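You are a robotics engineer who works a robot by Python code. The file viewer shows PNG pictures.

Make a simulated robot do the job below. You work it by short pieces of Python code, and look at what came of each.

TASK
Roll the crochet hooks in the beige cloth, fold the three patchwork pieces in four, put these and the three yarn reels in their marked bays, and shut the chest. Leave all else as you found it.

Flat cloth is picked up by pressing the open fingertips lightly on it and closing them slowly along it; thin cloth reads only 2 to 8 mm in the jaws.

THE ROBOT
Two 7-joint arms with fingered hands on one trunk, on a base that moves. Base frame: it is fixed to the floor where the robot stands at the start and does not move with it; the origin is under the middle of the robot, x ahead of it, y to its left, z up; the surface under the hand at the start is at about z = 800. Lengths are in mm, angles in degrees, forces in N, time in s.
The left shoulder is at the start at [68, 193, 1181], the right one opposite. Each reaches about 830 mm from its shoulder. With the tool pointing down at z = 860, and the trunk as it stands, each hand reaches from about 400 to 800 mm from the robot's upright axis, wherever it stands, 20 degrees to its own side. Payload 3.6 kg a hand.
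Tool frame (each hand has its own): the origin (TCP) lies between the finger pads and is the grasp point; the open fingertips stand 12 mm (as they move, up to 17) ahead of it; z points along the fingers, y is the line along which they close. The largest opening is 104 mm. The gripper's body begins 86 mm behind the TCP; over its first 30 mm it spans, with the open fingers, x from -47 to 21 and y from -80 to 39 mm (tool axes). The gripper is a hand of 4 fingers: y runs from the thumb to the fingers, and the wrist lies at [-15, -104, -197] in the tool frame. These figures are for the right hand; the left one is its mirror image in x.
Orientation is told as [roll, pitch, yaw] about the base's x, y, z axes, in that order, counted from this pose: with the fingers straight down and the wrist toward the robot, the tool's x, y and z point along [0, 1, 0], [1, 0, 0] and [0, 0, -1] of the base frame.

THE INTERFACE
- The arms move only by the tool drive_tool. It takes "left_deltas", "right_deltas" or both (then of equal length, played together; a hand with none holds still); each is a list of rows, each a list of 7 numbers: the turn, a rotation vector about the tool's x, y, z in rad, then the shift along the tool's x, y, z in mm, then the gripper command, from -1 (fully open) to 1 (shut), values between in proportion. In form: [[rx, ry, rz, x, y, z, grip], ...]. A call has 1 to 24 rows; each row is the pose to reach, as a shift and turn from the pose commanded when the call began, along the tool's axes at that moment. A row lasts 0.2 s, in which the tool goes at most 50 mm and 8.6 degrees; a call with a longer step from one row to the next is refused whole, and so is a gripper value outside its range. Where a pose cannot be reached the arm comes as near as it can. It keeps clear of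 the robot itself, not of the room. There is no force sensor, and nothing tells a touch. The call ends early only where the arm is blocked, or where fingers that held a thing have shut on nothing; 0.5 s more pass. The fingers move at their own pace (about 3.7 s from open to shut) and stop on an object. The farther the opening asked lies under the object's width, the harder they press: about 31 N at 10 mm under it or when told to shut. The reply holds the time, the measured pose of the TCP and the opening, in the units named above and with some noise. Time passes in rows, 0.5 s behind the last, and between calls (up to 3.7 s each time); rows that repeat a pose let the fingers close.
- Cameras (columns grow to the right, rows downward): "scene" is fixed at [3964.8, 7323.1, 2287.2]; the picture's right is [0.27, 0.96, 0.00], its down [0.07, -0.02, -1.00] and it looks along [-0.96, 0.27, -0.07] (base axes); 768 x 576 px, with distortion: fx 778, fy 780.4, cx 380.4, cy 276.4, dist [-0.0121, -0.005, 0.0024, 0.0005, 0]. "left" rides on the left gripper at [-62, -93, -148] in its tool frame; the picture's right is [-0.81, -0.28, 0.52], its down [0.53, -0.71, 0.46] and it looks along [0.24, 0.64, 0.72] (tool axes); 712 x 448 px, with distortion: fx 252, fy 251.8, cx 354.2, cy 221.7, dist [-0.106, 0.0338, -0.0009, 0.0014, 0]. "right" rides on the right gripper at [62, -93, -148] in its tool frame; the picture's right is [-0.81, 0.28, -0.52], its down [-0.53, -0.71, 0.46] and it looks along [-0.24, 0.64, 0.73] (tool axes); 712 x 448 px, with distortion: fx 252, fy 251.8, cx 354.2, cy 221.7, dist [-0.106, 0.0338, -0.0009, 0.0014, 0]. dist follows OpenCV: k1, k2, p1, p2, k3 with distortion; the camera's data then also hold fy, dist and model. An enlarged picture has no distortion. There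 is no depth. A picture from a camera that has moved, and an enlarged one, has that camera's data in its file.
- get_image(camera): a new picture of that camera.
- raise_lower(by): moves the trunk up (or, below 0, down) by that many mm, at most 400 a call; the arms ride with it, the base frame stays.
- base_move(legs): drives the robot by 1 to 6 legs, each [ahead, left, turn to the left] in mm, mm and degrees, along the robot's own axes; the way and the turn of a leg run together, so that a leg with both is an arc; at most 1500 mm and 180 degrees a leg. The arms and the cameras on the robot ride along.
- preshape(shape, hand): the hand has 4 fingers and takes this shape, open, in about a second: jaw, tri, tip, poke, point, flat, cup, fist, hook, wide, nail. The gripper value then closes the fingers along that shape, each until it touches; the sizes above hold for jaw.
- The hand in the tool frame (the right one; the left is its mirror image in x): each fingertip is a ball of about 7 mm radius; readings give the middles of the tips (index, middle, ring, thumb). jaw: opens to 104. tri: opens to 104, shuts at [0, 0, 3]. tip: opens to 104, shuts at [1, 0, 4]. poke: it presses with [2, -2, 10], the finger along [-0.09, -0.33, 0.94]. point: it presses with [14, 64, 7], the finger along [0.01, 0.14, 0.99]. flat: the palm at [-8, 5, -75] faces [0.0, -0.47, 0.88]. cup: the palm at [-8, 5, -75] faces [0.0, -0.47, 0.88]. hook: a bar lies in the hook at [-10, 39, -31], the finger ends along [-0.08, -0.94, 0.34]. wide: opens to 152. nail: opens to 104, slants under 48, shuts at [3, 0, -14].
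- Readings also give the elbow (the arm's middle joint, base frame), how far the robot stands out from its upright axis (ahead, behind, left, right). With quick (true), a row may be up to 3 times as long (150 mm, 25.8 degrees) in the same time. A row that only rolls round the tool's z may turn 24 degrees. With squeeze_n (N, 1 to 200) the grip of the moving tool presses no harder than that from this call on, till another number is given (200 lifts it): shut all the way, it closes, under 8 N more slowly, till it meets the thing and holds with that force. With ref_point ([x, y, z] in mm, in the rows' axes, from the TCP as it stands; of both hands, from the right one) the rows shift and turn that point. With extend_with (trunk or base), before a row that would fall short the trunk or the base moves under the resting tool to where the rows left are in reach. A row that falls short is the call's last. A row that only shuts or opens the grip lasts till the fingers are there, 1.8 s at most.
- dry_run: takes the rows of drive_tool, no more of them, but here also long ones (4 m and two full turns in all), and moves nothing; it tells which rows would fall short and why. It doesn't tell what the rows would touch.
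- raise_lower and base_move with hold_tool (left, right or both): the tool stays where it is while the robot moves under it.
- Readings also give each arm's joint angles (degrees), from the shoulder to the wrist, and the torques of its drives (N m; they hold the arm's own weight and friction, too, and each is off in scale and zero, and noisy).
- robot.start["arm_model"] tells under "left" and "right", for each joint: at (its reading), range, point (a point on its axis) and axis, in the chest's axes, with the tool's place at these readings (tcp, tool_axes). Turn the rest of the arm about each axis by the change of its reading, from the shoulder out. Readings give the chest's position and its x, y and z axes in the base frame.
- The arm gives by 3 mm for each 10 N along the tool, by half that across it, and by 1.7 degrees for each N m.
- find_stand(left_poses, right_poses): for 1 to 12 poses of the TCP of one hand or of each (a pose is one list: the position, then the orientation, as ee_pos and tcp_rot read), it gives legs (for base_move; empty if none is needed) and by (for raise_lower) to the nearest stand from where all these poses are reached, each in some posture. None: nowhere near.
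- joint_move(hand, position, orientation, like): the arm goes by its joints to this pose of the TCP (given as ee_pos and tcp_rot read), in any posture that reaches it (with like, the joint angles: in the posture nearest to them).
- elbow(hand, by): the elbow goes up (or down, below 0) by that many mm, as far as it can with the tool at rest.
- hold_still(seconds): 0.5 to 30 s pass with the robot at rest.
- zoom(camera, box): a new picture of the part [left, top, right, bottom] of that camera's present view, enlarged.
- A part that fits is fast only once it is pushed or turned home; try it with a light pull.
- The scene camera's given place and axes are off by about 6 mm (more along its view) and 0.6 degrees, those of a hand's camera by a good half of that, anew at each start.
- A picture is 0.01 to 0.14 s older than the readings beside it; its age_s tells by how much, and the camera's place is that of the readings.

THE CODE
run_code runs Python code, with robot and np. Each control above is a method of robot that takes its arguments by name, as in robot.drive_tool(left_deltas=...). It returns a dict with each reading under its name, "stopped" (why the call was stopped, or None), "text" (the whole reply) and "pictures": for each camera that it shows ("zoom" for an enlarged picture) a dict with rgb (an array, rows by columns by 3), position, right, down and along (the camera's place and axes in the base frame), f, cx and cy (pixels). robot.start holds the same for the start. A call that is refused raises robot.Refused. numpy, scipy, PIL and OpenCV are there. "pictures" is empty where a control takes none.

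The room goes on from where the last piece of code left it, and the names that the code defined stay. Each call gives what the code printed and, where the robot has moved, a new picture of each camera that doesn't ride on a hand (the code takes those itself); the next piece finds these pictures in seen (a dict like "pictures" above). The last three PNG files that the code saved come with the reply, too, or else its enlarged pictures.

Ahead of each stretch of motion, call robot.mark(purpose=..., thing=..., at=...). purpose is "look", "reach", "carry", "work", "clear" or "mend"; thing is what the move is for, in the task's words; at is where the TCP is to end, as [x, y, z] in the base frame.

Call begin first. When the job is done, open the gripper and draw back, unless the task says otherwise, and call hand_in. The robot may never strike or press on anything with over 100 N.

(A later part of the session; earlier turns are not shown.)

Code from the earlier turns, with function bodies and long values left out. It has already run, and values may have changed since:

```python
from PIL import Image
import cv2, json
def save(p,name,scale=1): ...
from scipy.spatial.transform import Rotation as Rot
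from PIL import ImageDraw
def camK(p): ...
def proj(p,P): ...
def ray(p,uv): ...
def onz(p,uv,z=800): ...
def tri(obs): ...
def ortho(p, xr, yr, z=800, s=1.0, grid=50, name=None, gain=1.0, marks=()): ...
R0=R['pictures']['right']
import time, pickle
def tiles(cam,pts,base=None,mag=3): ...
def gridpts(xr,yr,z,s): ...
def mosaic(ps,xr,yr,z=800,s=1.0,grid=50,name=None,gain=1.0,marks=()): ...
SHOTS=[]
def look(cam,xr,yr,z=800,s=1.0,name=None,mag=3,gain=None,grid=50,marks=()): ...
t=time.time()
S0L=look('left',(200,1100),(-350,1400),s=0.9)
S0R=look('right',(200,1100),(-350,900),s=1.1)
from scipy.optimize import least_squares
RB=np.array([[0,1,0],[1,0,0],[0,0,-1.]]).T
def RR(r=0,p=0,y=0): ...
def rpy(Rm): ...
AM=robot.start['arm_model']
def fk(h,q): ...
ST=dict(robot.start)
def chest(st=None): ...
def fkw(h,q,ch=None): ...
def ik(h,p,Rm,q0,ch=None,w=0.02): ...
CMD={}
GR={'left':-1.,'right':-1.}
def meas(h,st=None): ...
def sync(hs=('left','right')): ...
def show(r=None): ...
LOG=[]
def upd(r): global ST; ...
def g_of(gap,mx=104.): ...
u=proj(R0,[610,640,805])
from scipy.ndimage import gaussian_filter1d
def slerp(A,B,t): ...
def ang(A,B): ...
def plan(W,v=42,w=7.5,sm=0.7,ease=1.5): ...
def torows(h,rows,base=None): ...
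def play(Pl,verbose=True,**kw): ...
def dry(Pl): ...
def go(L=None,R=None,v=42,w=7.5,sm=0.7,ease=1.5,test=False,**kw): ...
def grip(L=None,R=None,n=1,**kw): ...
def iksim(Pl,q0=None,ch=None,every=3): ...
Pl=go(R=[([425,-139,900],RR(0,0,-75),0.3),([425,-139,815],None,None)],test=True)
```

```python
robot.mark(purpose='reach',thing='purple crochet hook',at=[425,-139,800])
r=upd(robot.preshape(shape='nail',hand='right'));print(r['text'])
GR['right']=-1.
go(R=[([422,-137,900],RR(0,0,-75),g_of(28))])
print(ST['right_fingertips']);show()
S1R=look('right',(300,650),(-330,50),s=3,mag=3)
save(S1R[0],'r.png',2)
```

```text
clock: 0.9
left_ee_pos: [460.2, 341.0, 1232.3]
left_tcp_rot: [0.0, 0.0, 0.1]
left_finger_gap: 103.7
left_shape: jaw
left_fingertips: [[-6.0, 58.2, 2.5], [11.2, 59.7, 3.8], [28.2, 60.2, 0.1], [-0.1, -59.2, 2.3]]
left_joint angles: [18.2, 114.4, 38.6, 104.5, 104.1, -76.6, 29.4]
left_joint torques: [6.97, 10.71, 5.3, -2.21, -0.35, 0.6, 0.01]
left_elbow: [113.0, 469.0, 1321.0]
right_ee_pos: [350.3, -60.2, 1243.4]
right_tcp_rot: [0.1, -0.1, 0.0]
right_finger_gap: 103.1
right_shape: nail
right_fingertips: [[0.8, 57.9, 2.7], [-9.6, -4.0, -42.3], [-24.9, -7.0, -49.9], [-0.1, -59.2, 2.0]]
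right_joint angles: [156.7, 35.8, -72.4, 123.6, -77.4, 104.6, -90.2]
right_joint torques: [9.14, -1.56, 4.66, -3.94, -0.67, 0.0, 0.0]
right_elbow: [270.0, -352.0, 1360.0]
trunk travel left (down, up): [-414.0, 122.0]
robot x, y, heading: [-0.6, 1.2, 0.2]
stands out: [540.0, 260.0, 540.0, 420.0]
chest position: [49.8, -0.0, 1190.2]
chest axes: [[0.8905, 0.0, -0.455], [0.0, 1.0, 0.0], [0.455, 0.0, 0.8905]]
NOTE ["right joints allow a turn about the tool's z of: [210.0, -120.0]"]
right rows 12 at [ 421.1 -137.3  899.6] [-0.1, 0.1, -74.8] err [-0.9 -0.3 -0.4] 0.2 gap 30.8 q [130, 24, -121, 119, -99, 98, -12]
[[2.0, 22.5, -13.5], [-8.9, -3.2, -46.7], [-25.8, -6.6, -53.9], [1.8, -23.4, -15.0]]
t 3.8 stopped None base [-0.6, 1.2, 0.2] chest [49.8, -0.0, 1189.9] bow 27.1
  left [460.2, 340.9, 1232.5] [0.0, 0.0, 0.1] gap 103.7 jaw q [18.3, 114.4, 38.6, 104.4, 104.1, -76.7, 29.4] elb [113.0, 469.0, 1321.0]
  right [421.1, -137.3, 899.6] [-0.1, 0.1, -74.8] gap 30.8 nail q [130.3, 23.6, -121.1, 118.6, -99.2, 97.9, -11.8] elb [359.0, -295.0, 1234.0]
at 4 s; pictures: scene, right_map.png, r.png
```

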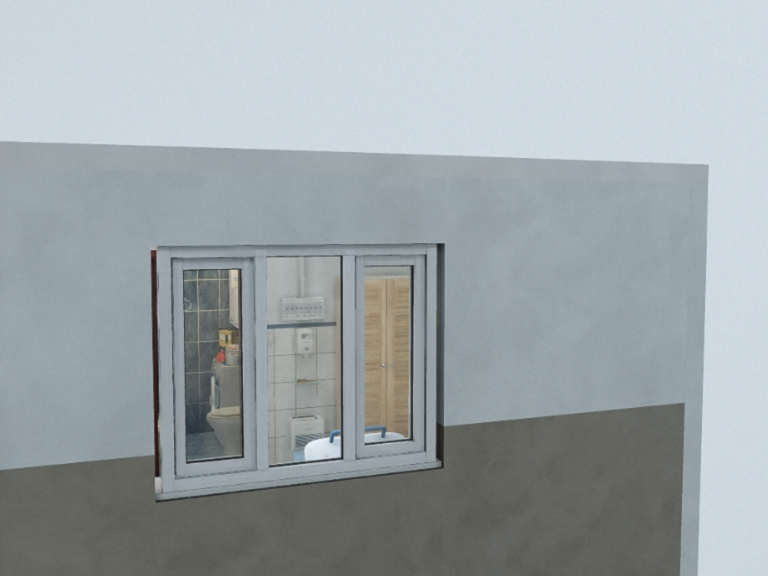

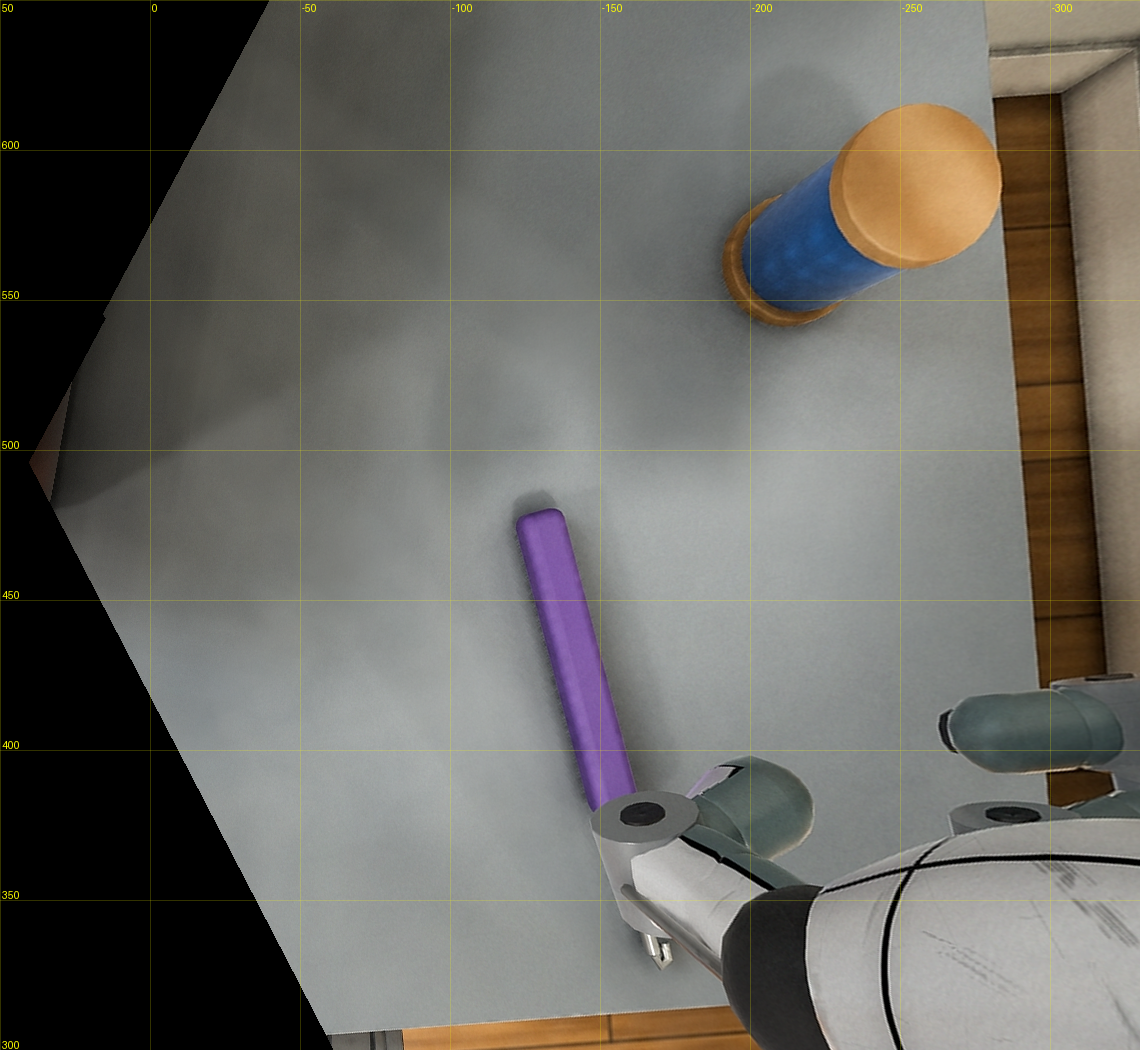

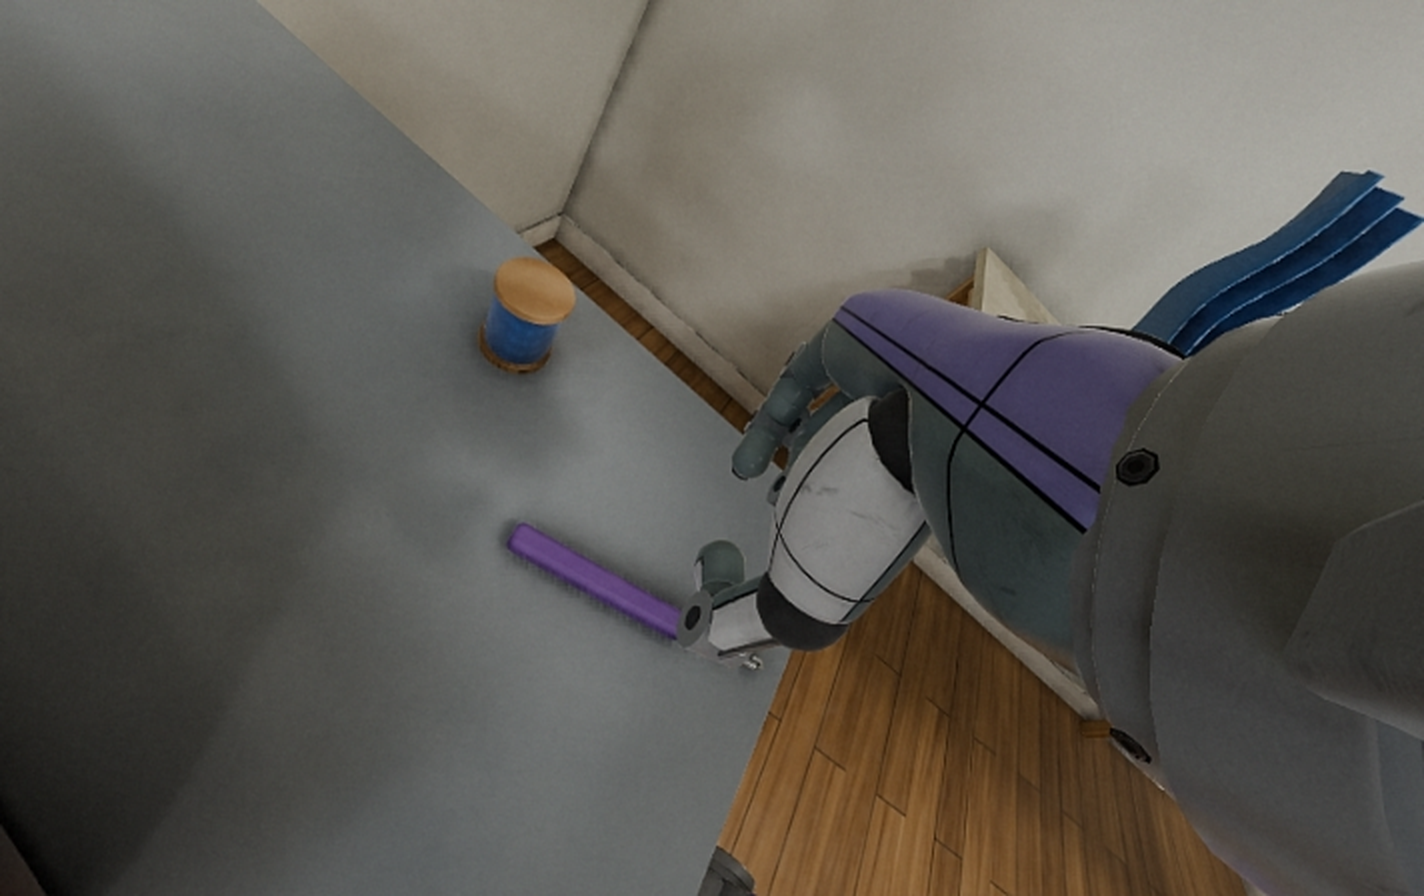

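```python
VIEWS=[]  # (cam, c, Rm)
def vid(cam,p):
    c=np.array(p.get('pos0',p['position']),float);Rm=np.array(p.get('R0',[p['right'],p['down'],p['along']]),float)
    for i,(k,c2,R2) in enumerate(VIEWS):
        if k==cam and np.allclose(c,c2) and np.allclose(Rm,R2): return i
    VIEWS.append((cam,c,Rm));return len(VIEWS)-1
def obs_pt(cam,p,X):
    Rm=np.array([p['right'],p['down'],p['along']],float);d=Rm@(np.array(X,float)-p['position']);return vid(cam,p),d/np.linalg.norm(d)
TRACKS=[]  # (list of (view,d), zkind, weight)
sift=cv2.SIFT_create(nfeatures=4000,contrastThreshold=0.01)
def match(A,B,xr,yr,z,s,kind=None,maxd=40,nmax=25,tol=2.5,add=True):
    ims=[cv2.createCLAHE(2.0,(4,4)).apply(cv2.cvtColor(mosaic(ps,xr,yr,z,s,0),cv2.COLOR_RGB2GRAY)) for _,ps in (A,B)]
    (ka,da),(kb,db)=[sift.detectAndCompute(i,None) for i in ims]
    if da is None or db is None: print('none');return []
    pa=np.array([k.pt for k in ka]);pb=np.array([k.pt for k in kb])
    D=np.linalg.norm(pa[:,None]-pb[None],axis=2);M=cv2.BFMatcher().knnMatch(da,db,k=2,mask=(D<maxd*s).astype(np.uint8))
    g=[m[0] for m in M if len(m)==2 and m[0].distance<0.75*m[1].distance and abs((ka[m[0].queryIdx].angle-kb[m[0].trainIdx].angle+180)%360-180)<20]
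    if len(g)<5: print('few',len(g));return []
    a=pa[[m.queryIdx for m in g]];b=pb[[m.trainIdx for m in g]]
    H,inl=cv2.estimateAffine2D(a,b,ransacReprojThreshold=tol);inl=inl.ravel()>0;a=a[inl];b=b[inl]
    print('matches',len(g),'inl',len(a),'mean shift x,y',(-(b-a).mean(0)[::-1]/s).round(1))
    idx=np.random.RandomState(0).permutation(len(a))[:nmax];out=[]
    for i in idx:
        out.append(([obs_pt(c,ps[0],[xr[1]-(q[1]+.5)/s,yr[1]-(q[0]+.5)/s,z]) for (c,ps),q in ((A,a[i]),(B,b[i]))],kind,1.0))
    if add: TRACKS.extend(out)
    return out
# floor seen from both right views
FL=look('right',(-200,900),(-1000,100),z=0,s=1,name='f1.png',mag=2)
mosaic(S0R,(-200,900),(-1000,100),z=0,s=1,name='f0.png',gain=1.4)
m=match(('right',S0R),('right',FL),(-200,900),(-1000,100),0,1,'floor',add=False)
m2=match(('right',S0R),('left',S0L),(500,900),(0,400),808,2,'chestfloor',add=False)
m3=match(('right',S0R),('left',S0L),(380,600),(430,640),801,3,'cloth',add=False,maxd=20)
```

```text
matches 12 inl 5 mean shift x,y [ 5.7 11. ]
matches 1493 inl 1361 mean shift x,y [-9.1  9.2]
matches 244 inl 190 mean shift x,y [-5.5 11.8]
at 4 s; pictures: f1.png, f0.png
```

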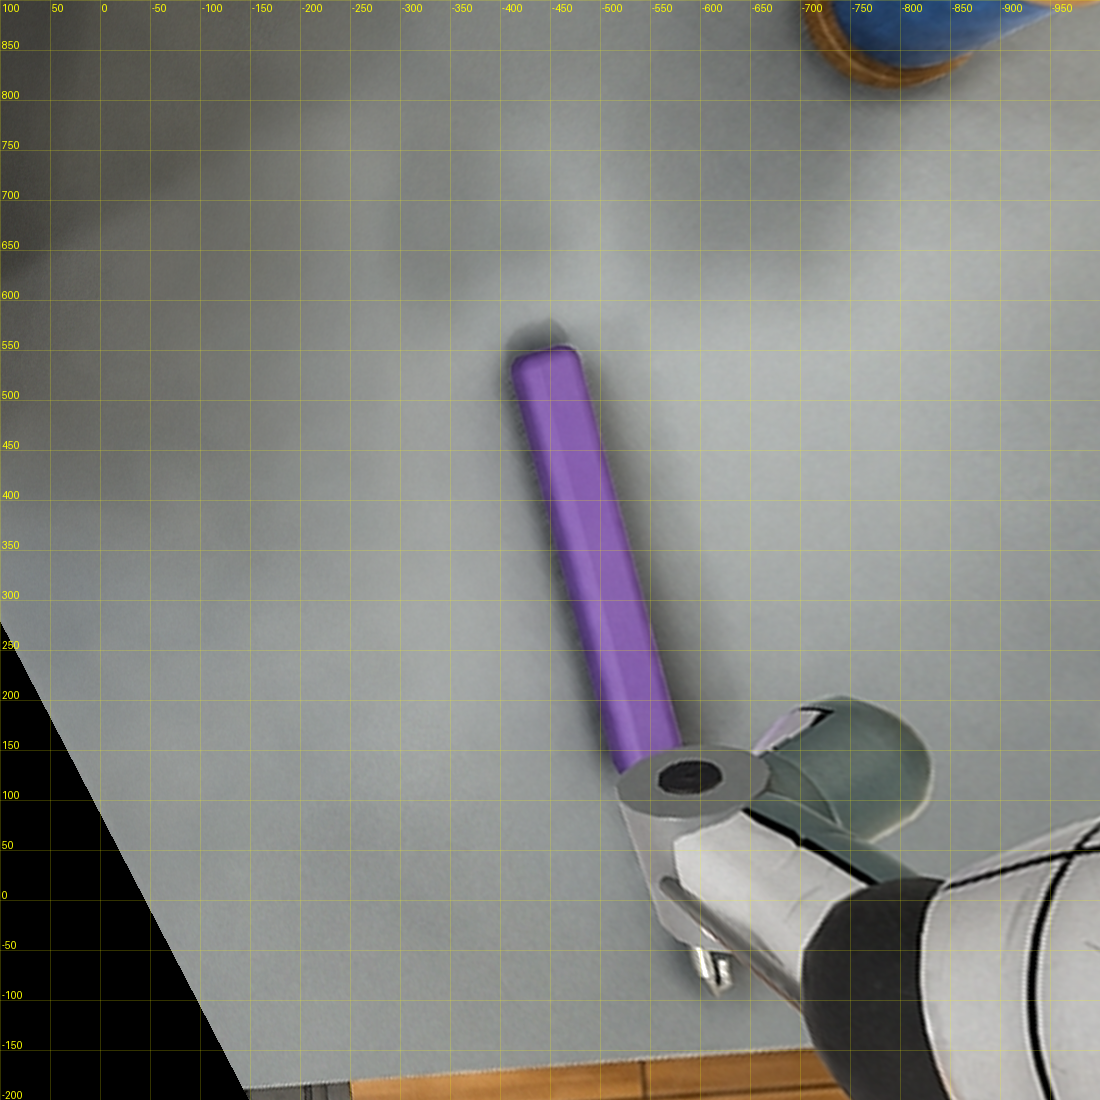

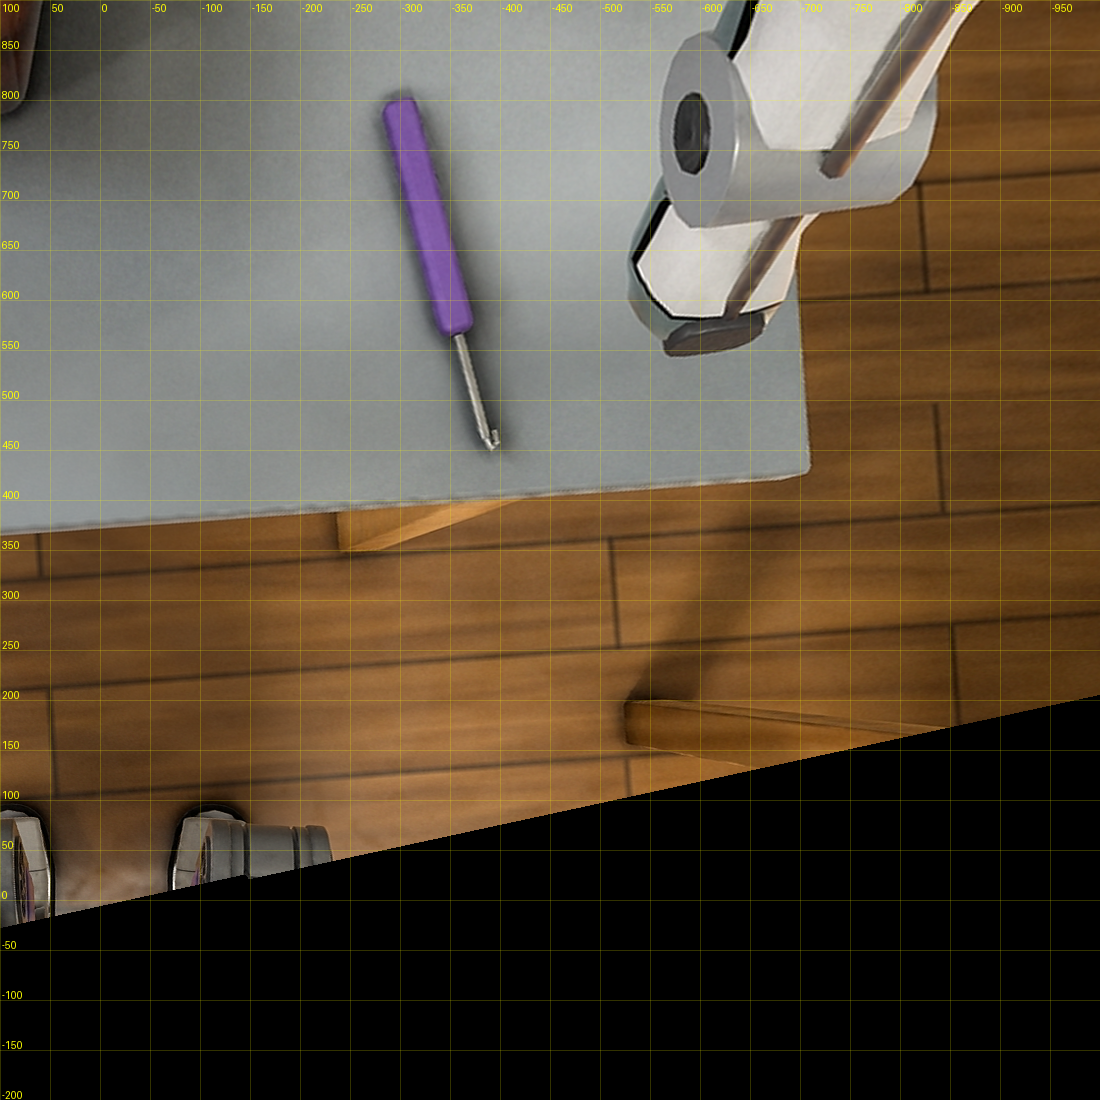

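```python
TRACKS.clear()
m2=match(('right',S0R),('left',S0L),(500,900),(0,400),808,2,'chestfloor',nmax=30)
m3=match(('right',S0R),('left',S0L),(380,600),(430,640),801,3,'cloth',maxd=20,nmax=15)
mosaic(S0R,(300,650),(-330,50),s=3,name='f0.png',gain=1.4);
```

```text
matches 1493 inl 1361 mean shift x,y [-9.1  9.2]
matches 244 inl 190 mean shift x,y [-5.5 11.8]
at 4 s; pictures: f0.png
```

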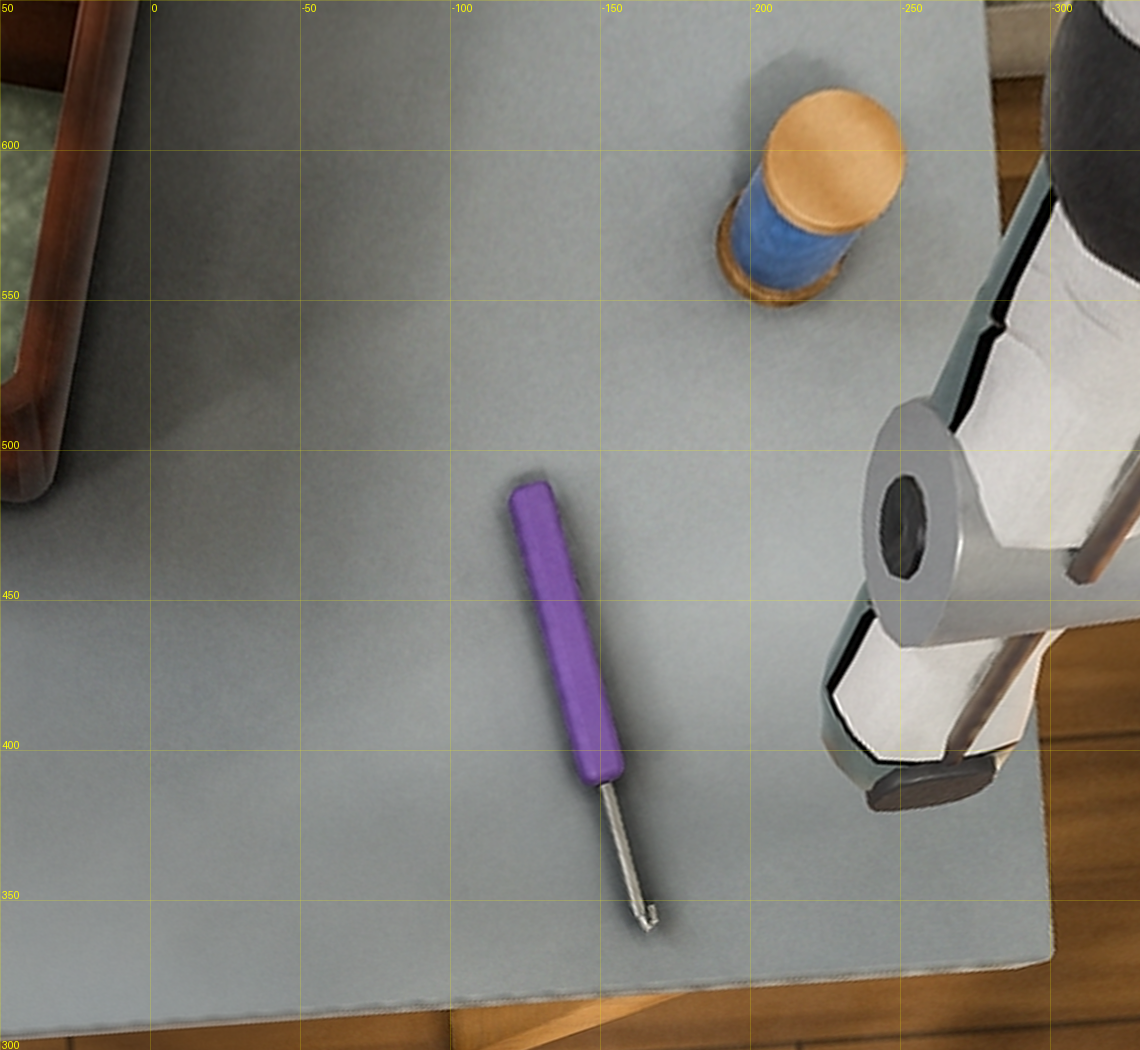

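```python
def opx(q,xr,yr,s,z=800): return [xr[1]-q[1]/s,yr[1]-q[0]/s,z]
def addtrack(lst,kind=None,w=1.0): TRACKS.append(([obs_pt(c,ps[0],X) for c,ps,X in lst],kind,w))
a=((300,650),(-330,50),3)
for q0,q1,k,w in [((648,930),(662,968),('t',5,2),1),((530,485),(541,512),('t',8,3),.6),((835,155),(922,181),None,.8),((779,243),(787,262),('t',2,2),.6)]:
    addtrack([('right',S0R,opx(q0,*a)),('right',S1R,opx(q1,*a))],k,w)
CAL={'left':np.zeros(6),'right':np.zeros(6)}
ZT=800.;ZPRI=[(800,8)]
def BA(verbose=True):
    global ZT,VD,ZC
    nv=len(VIEWS)
    def solve(x):
        cal={'left':x[:6],'right':x[6:12]};zt=x[12];zc=x[13];vd=x[14:].reshape(nv,6)
        cs=[];Rs=[]
        for i,(k,c,Rm) in enumerate(VIEWS):
            cs.append(c+Rm.T@cal[k][3:]+vd[i,3:]);Rs.append(Rm.T@Rot.from_rotvec(np.radians(cal[k][:3]+vd[i,:3])).as_matrix())
        res=[];Xs=[]
        for ob,kind,w in TRACKS:
            A=np.zeros((3,3));b=np.zeros(3);Ms=[]
            for i,d in ob:
                v=Rs[i]@d;v=v/np.linalg.norm(v);M=(np.eye(3)-np.outer(v,v))*(w/0.5);A+=M.T@M;b+=M.T@M@cs[i];Ms.append((M,cs[i]))
            zz=None
            if kind=='chestfloor': zz,sg=zc,.5
            elif kind=='cloth': zz,sg=zt+1.5,1.
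            elif kind=='floor': zz,sg=0,2.
            elif isinstance(kind,tuple): zz,sg=zt+kind[1],kind[2]
            if zz is not None: A[2,2]+=1/sg**2;b[2]+=zz/sg**2
            X=np.linalg.solve(A,b);Xs.append(X)
            for M,c in Ms: res+=list(M@(X-c))
            if zz is not None: res.append((X[2]-zz)/sg)
        pr=list(x[:3]/.3)+list(x[3:6]/2.5)+list(x[6:9]/.3)+list(x[9:12]/2.5)+[(zt-a)/b for a,b in ZPRI]+[(zc-zt-8)/5]
        for i in range(nv):
            pr+=list(vd[i,:3]/.06)+list(vd[i,3:]/VSIG.get(i,.6))
        return np.r_[res,pr],Xs
    x0=np.r_[CAL['left'],CAL['right'],ZT,ZT+8,np.zeros(nv*6)]
    s=least_squares(lambda x:solve(x)[0],x0,loss='soft_l1',f_scale=2,max_nfev=15)
    x=s.x;CAL['left']=x[:6];CAL['right']=x[6:12];ZT=x[12];ZC=x[13];VD=x[14:].reshape(nv,6)
    sd=np.sqrt(np.diag(np.linalg.inv(s.jac.T@s.jac)))
    print('rms',np.sqrt(np.mean(s.fun**2)).round(2),'L',x[:6].round(2),'R',x[6:12].round(2),'zt',ZT.round(1),'zc',ZC.round(1));print('sd',sd[:14].round(2))
    return solve(x)[1]
VSIG={}
Xs=BA();print(np.round(Xs[-4:],1))
```

```text
rms 0.22 L [ 0.19  0.32 -0.31  1.39 -2.44 -1.45] R [ 0.04 -0.25  0.27 -2.49  3.9  -1.6 ] zt 801.3 zc 813.6
sd [0.21 0.21 0.2  2.04 2.11 1.87 0.15 0.19 0.2  1.76 1.85 1.76 3.14 3.27]
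[[ 333.4 -159.2  807.4]
 [ 478.7 -120.4  809.3]
 [ 561.2 -203.4  852. ]
 [ 560.7 -203.6  803.1]]
at 4 s; pictures: none, as the robot has not moved
```

```python
def fix(cam,p):
    p=dict(p)
    if 'pos0' not in p: p['pos0']=np.array(p['position'],float);p['R0']=np.array([p['right'],p['down'],p['along']],float)
    Rm=p['R0'];p['position']=p['pos0']+Rm.T@CAL[cam][3:]
    R2=(Rm.T@Rot.from_rotvec(np.radians(CAL[cam][:3])).as_matrix()).T
    p['right'],p['down'],p['along']=R2;return p
def tipsw(h,st=None):
    st=st or ST;p,Rm=meas(h,st);return p+np.array(st[h+'_fingertips'])@Rm.T
def overlay(p,pts,name,rad=7,scale=2,gain=1.3):
    I=Image.fromarray(np.clip(p['rgb']*float(gain),0,255).astype(np.uint8)).resize((712*scale,p['rgb'].shape[0]*scale),Image.LANCZOS);D=ImageDraw.Draw(I)
    for X in pts:
        X=np.array(X,float);v=X-p['position'];v/=np.linalg.norm(v);a=np.cross(v,[0.3,0.2,1]);a/=np.linalg.norm(a);b=np.cross(v,a)
        th=np.linspace(0,2*np.pi,40);u=(proj(p,X+rad*(np.outer(np.cos(th),a)+np.outer(np.sin(th),b)))+.5)*scale
        if np.isfinite(u).all(): D.line([tuple(x) for x in u],fill=(255,0,0))
    I.save(name)
z=robot.zoom(camera='right',box=[290,200,450,320])['pictures']['zoom']
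overlay(fix('right',z),tipsw('right'),'a.png');overlay(z,tipsw('right'),'b.png')
z=robot.zoom(camera='left',box=[240,180,440,390])['pictures']['zoom']
overlay(fix('left',z),tipsw('left'),'c.png',gain=1)
```

```text
at 4 s; pictures: a.png, b.png, c.png
```

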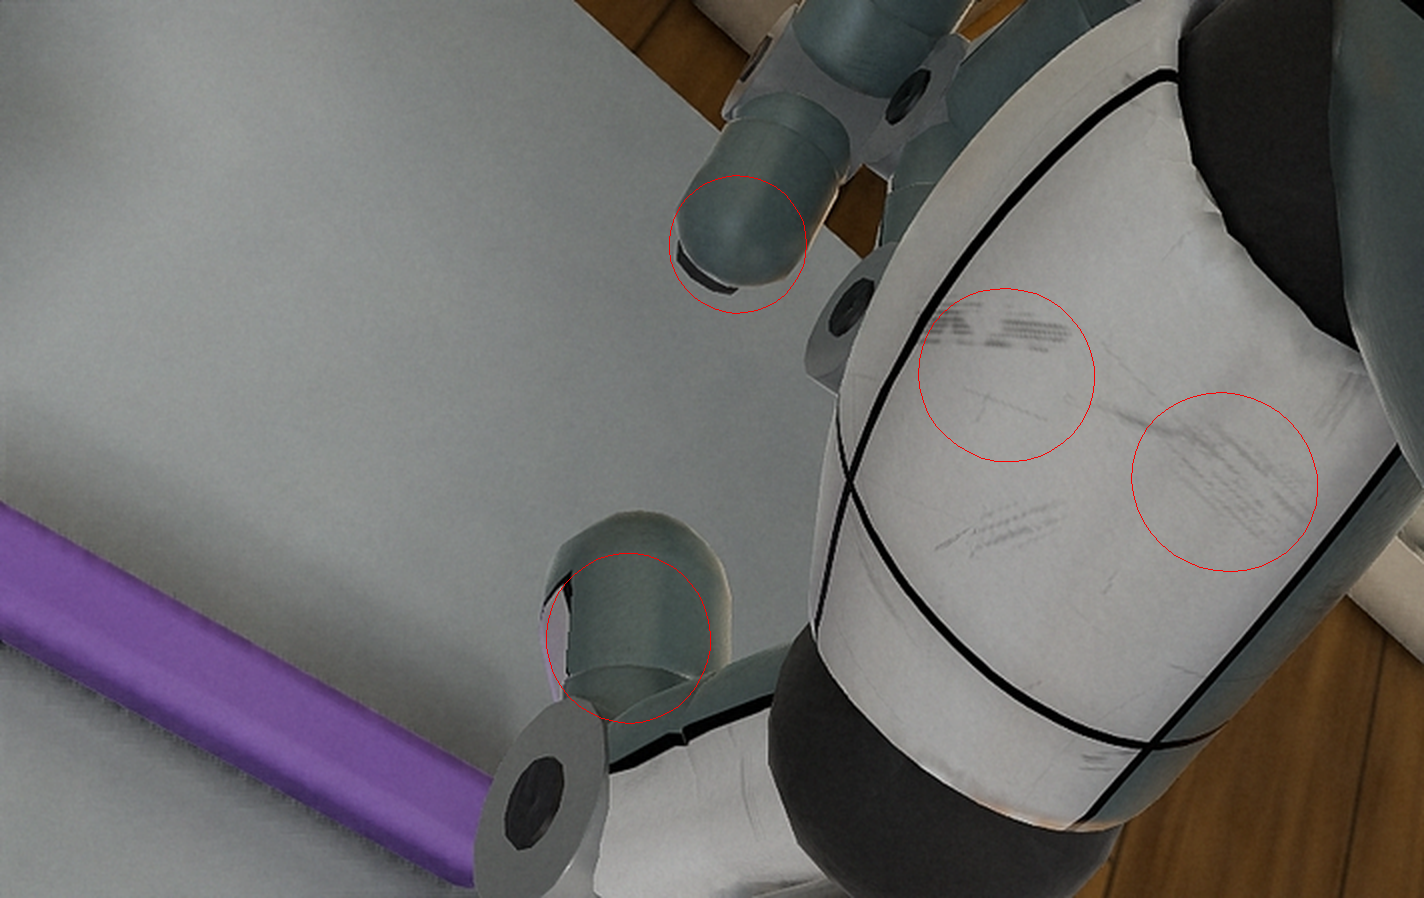

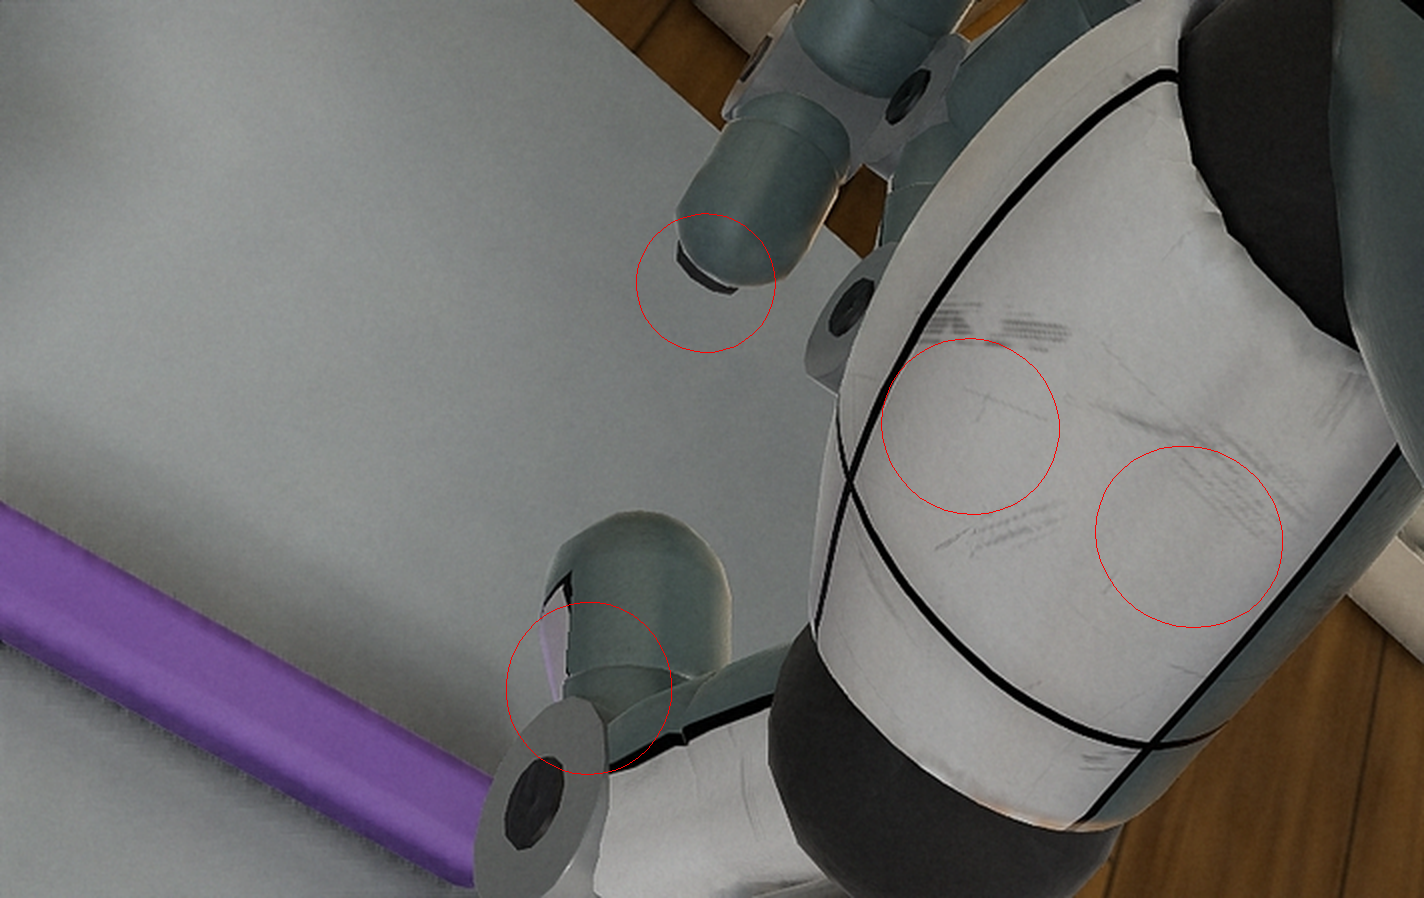

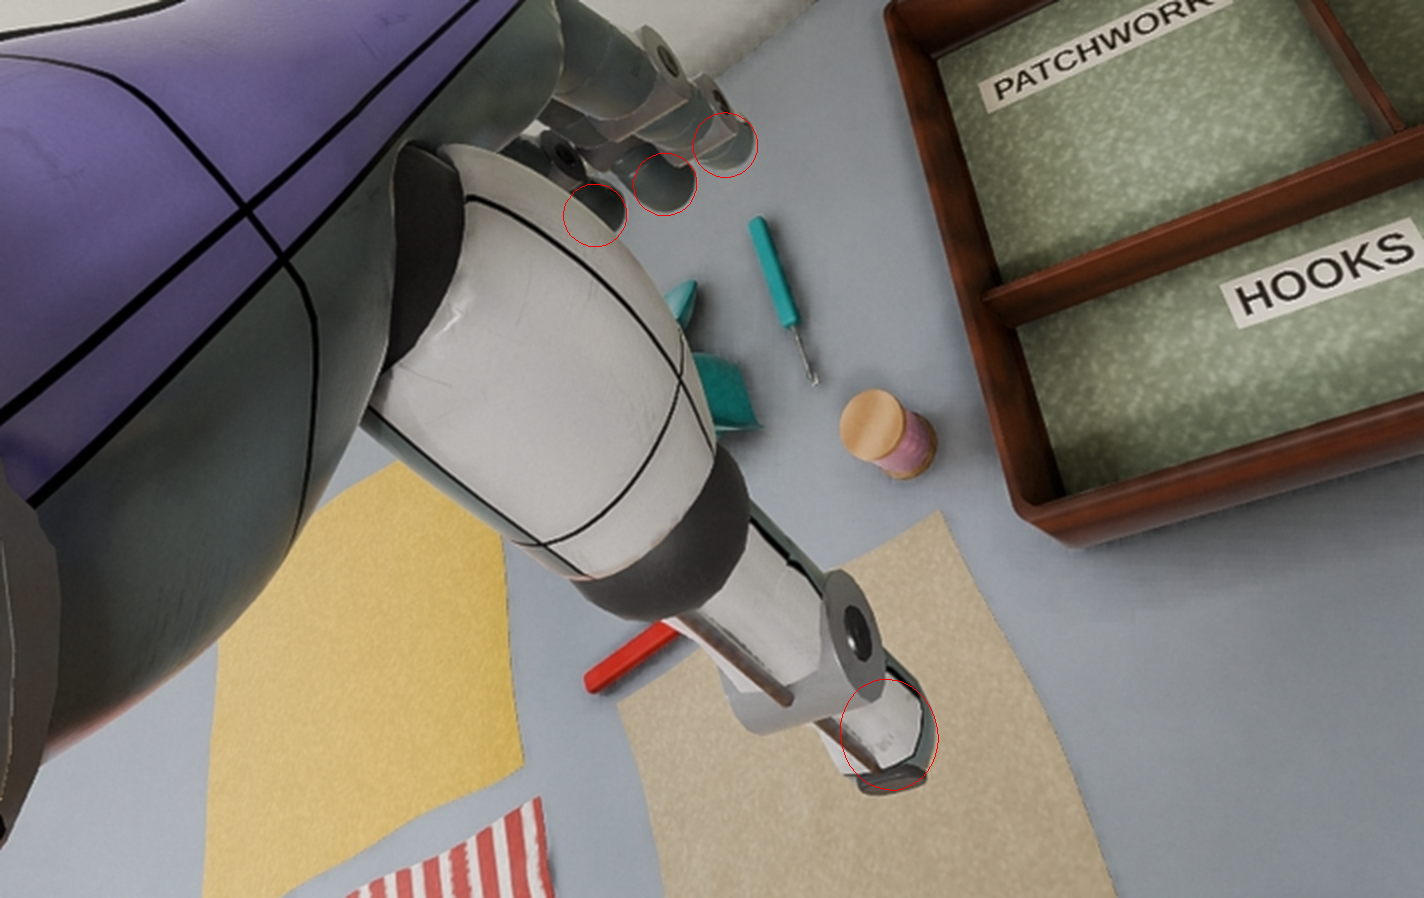

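```python
KN=[]
def known(cam,p,X,uv,sg=1.0):
    Rm=np.array([p['right'],p['down'],p['along']]);c,v=ray(p,uv);KN.append((cam,Rm@(np.array(X)-c),Rm@v,sg))
zr=robot.zoom(camera='right',box=[290,200,450,320])['pictures']['zoom'];zl=robot.zoom(camera='left',box=[240,180,440,390])['pictures']['zoom']
tr=tipsw('right');tl=tipsw('left')
known('right',zr,tr[0],np.array((742,222))/2-.5);known('right',zr,tr[3],np.array((640,602))/2-.5,1.5)
known('left',zl,tl[0],np.array((724,141))/2-.5);known('left',zl,tl[1],np.array((663,181))/2-.5);known('left',zl,tl[3],np.array((888,738))/2-.5,2)
import inspect
def BA(verbose=True):
    global ZT,VD,ZC
    nv=len(VIEWS)
    def solve(x):
        cal={'left':x[:6],'right':x[6:12]};zt=x[12];zc=x[13];vd=x[14:].reshape(nv,6)
        cs=[];Rs=[]
        for i,(k,c,Rm) in enumerate(VIEWS):
            cs.append(c+Rm.T@cal[k][3:]+vd[i,3:]);Rs.append(Rm.T@Rot.from_rotvec(np.radians(cal[k][:3]+vd[i,:3])).as_matrix())
        res=[];Xs=[]
        for ob,kind,w in TRACKS:
            A=np.zeros((3,3));b=np.zeros(3);Ms=[]
            for i,d in ob:
                v=Rs[i]@d;v=v/np.linalg.norm(v);M=(np.eye(3)-np.outer(v,v))*(w/0.5);A+=M.T@M;b+=M.T@M@cs[i];Ms.append((M,cs[i]))
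            zz=None
            if kind=='chestfloor': zz,sg=zc,.5
            elif kind=='cloth': zz,sg=zt+1.5,1.
            elif kind=='floor': zz,sg=0,2.
            elif isinstance(kind,tuple): zz,sg=zt+kind[1],kind[2]
            if zz is not None: A[2,2]+=1/sg**2;b[2]+=zz/sg**2
            X=np.linalg.solve(A,b);Xs.append(X)
            for M,c in Ms: res+=list(M@(X-c))
            if zz is not None: res.append((X[2]-zz)/sg)
        for k,X,d,sg in KN:
            v=Rot.from_rotvec(np.radians(cal[k][:3])).apply(d);v/=np.linalg.norm(v);e=X-cal[k][3:];res+=list((e-v*(v@e))/sg)
        pr=list(x[:3]/.35)+list(x[3:6]/3.5)+list(x[6:9]/.35)+list(x[9:12]/3.5)+[(zt-a)/b for a,b in ZPRI]+[(zc-zt-10)/5]
        for i in range(nv):
            pr+=list(vd[i,:3]/.06)+list(vd[i,3:]/VSIG.get(i,.6))
        return np.r_[res,pr],Xs
    x0=np.r_[CAL['left'],CAL['right'],ZT,ZT+10,np.zeros(nv*6)]
    s=least_squares(lambda x:solve(x)[0],x0,loss='soft_l1',f_scale=2,max_nfev=15)
    x=s.x;CAL['left']=x[:6];CAL['right']=x[6:12];ZT=x[12];ZC=x[13];VD=x[14:].reshape(nv,6)
    sd=np.sqrt(np.diag(np.linalg.inv(s.jac.T@s.jac)))
    print('rms',np.sqrt(np.mean(s.fun**2)).round(2),'L',x[:6].round(2),'R',x[6:12].round(2),'zt',ZT.round(1),'zc',ZC.round(1));print('sd',sd[:14].round(2))
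    return solve(x)[1]
Xs=BA();print(np.round(Xs[-4:],1))
def look(cam,xr,yr,z=None,s=1.0,name=None,mag=3,gain=None,grid=50,marks=()):
    z=ZT+1 if z is None else z
    base,ts=tiles(cam,gridpts(xr,yr,z,0.1),mag=mag)
    ps=[fix(cam,p) for p in [base]+ts]; SHOTS.append((cam,ps))
    mosaic(ps,xr,yr,z,s,grid,name or cam+'_map.png',gain or (1.4 if cam=='right' else 1.0),marks)
    return ps
def refix(cam,ps): return [fix(cam,p) for p in ps]
mosaic(refix('right',S1R),(320,500),(-200,-80),z=ZT+6,s=5,name='a.png',gain=1.4,grid=10);
```

```text
rms 0.2 L [ 0.12  0.3  -0.25  1.88 -2.   -1.29] R [ 0.11 -0.33  0.33 -2.89  6.29 -0.67] zt 799.4 zc 811.8
sd [0.22 0.21 0.14 1.09 1.03 1.72 0.15 0.18 0.16 1.04 0.94 1.45 2.46 2.71]
[[ 332.6 -158.8  805.3]
 [ 477.8 -119.9  807.3]
 [ 560.3 -203.   850. ]
 [ 559.9 -203.1  801.1]]
at 4 s; pictures: a.png
```

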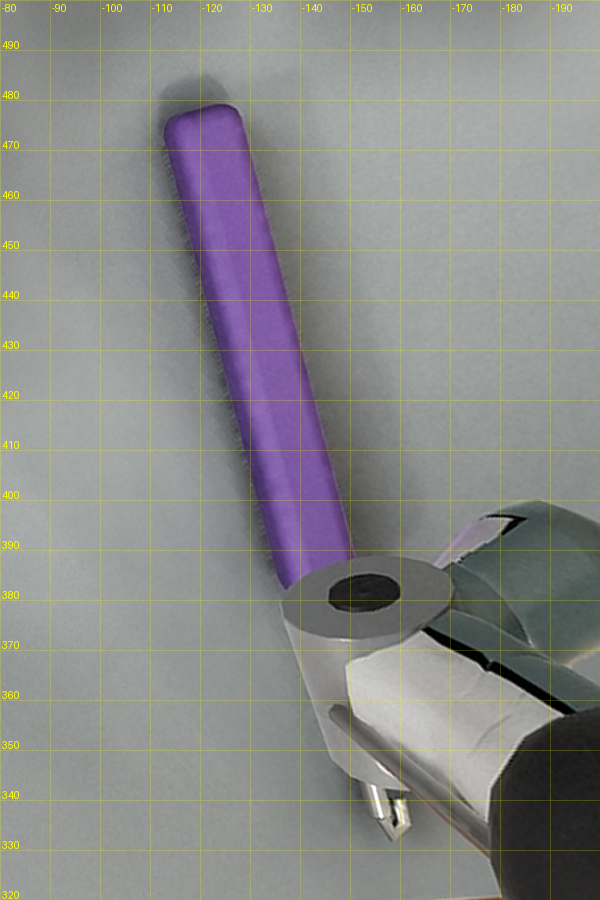

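```python
go(R=[([417.6,-136,815],RR(0,0,-75),g_of(25)),([417.6,-136,793.5],None,None)],v=[35,12])
print(ST['right_fingertips'],tipsw('right').round(1),ST['right_joint torques'],LOG[-2]['right_joint torques'])
z=robot.zoom(camera='right',box=[270,180,470,330])['pictures']['zoom'];overlay(fix('right',z),tipsw('right')[[0,3]],'a.png')
```

```text
NOTE ["right joints allow a turn about the tool's z of: [210.0, -80.0]"]
right rows 6 at [ 417.2 -136.   793.4] [-0.1, 0.0, -74.8] err [-0.4  0.  -0.1] 0.2 gap 25.7 q [118, 18, -128, 110, -110, 91, -8]
[[1.6, 19.3, -14.6], [-8.9, -3.2, -46.7], [-25.8, -6.6, -53.9], [1.8, -20.7, -15.1]] [[ 423.8 -154.2  808. ]
 [ 407.9 -135.2  840.1]
 [ 390.7 -136.4  847.3]
 [ 413.5 -115.5  808.5]] [13.58, -0.54, 4.76, 0.51, -0.22, 0.45, 0.05] [13.74, -0.07, 5.59, -0.01, -0.32, 0.67, 0.06]
at 5 s; pictures: scene, a.png
```

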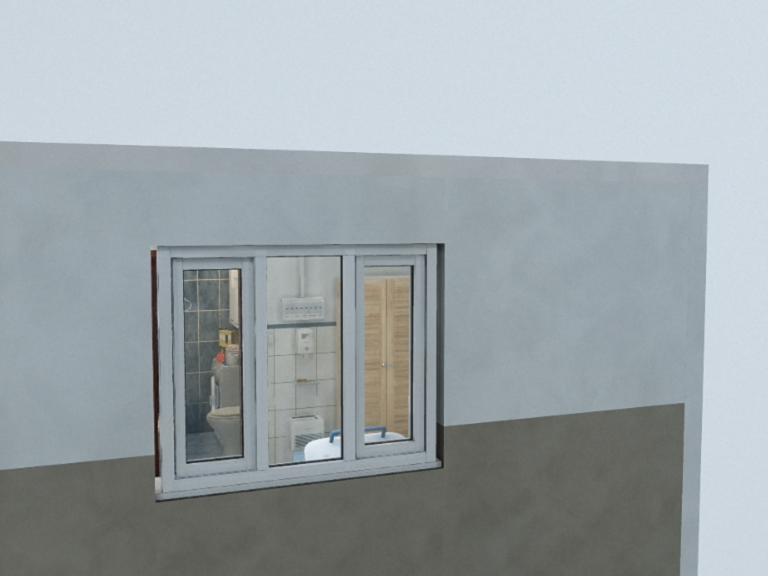

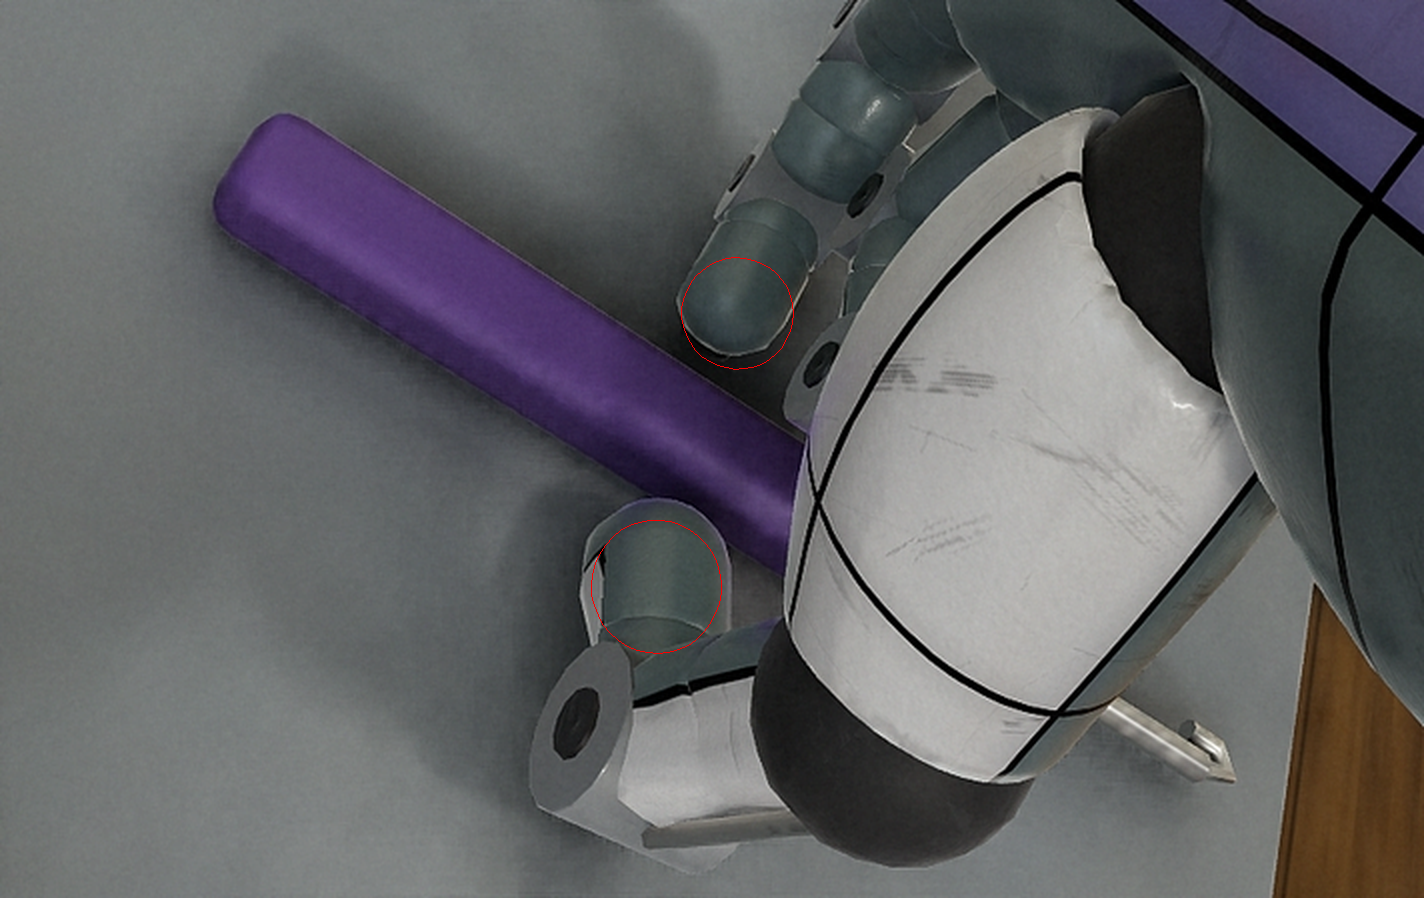

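```python
def obs_uv(cam,p,uv):
    c,v=ray(p,uv);Rm=np.array([p['right'],p['down'],p['along']],float);d=Rm@v;return vid(cam,p),d/np.linalg.norm(d)
TRACKS[-4][0].append(obs_uv('right',z,np.array((1234,780))/2-.5))
TRACKS[-3][0].append(obs_uv('right',z,np.array((252,145))/2-.5))
Xs=BA();print(np.round(Xs[-4:],1))
grip(R=1.0,squeeze_n=8)
print(ST['right_fingertips'])
robot.mark(purpose='carry',thing='purple crochet hook',at=[370,560,800])
go(R=[([417.6,-136,830],None,None)],v=10,ease=1)
print(ST['right_fingertips'])
z=robot.zoom(camera='right',box=[230,150,500,350])['pictures']['zoom'];overlay(fix('right',z),tipsw('right')[[0,3]],'a.png')
```

```text
rms 0.2 L [ 0.12  0.31 -0.27  1.88 -2.02 -1.44] R [ 0.12 -0.34  0.33 -2.86  6.34 -0.62] zt 800.4 zc 812.7
sd [0.21 0.21 0.14 1.09 1.03 1.7  0.14 0.17 0.16 1.02 0.91 1.39 2.18 2.45]
[[ 332.7 -158.4  806.3]
 [ 477.5 -119.6  808.9]
 [ 560.  -202.6  850.7]
 [ 559.5 -202.6  802.1]]
NOTE ["right joints allow a turn about the tool's z of: [210.0, -80.0]"]
right rows 1 at [ 417.2 -135.9  794. ] [0.0, 0.0, -74.8] err [-0.4  0.1  0.5] 0.2 gap 8.6 q [118, 18, -128, 110, -110, 91, -8]
[[2.8, 11.1, -12.9], [-8.6, -4.5, -52.6], [-24.3, -6.6, -61.6], [2.8, -14.1, -15.6]]
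NOTE ["right joints allow a turn about the tool's z of: [220.0, -130.0]"]
right rows 5 at [ 417.1 -135.4  830.2] [0.0, 0.1, -74.8] err [-0.5  0.6  0.2] 0.2 gap 8.6 q [122, 20, -126, 114, -107, 93, -8]
[[2.8, 11.1, -12.9], [-9.2, -3.0, -58.1], [-25.6, -4.9, -64.7], [2.8, -14.1, -15.6]]
at 8 s; pictures: scene, a.png
```

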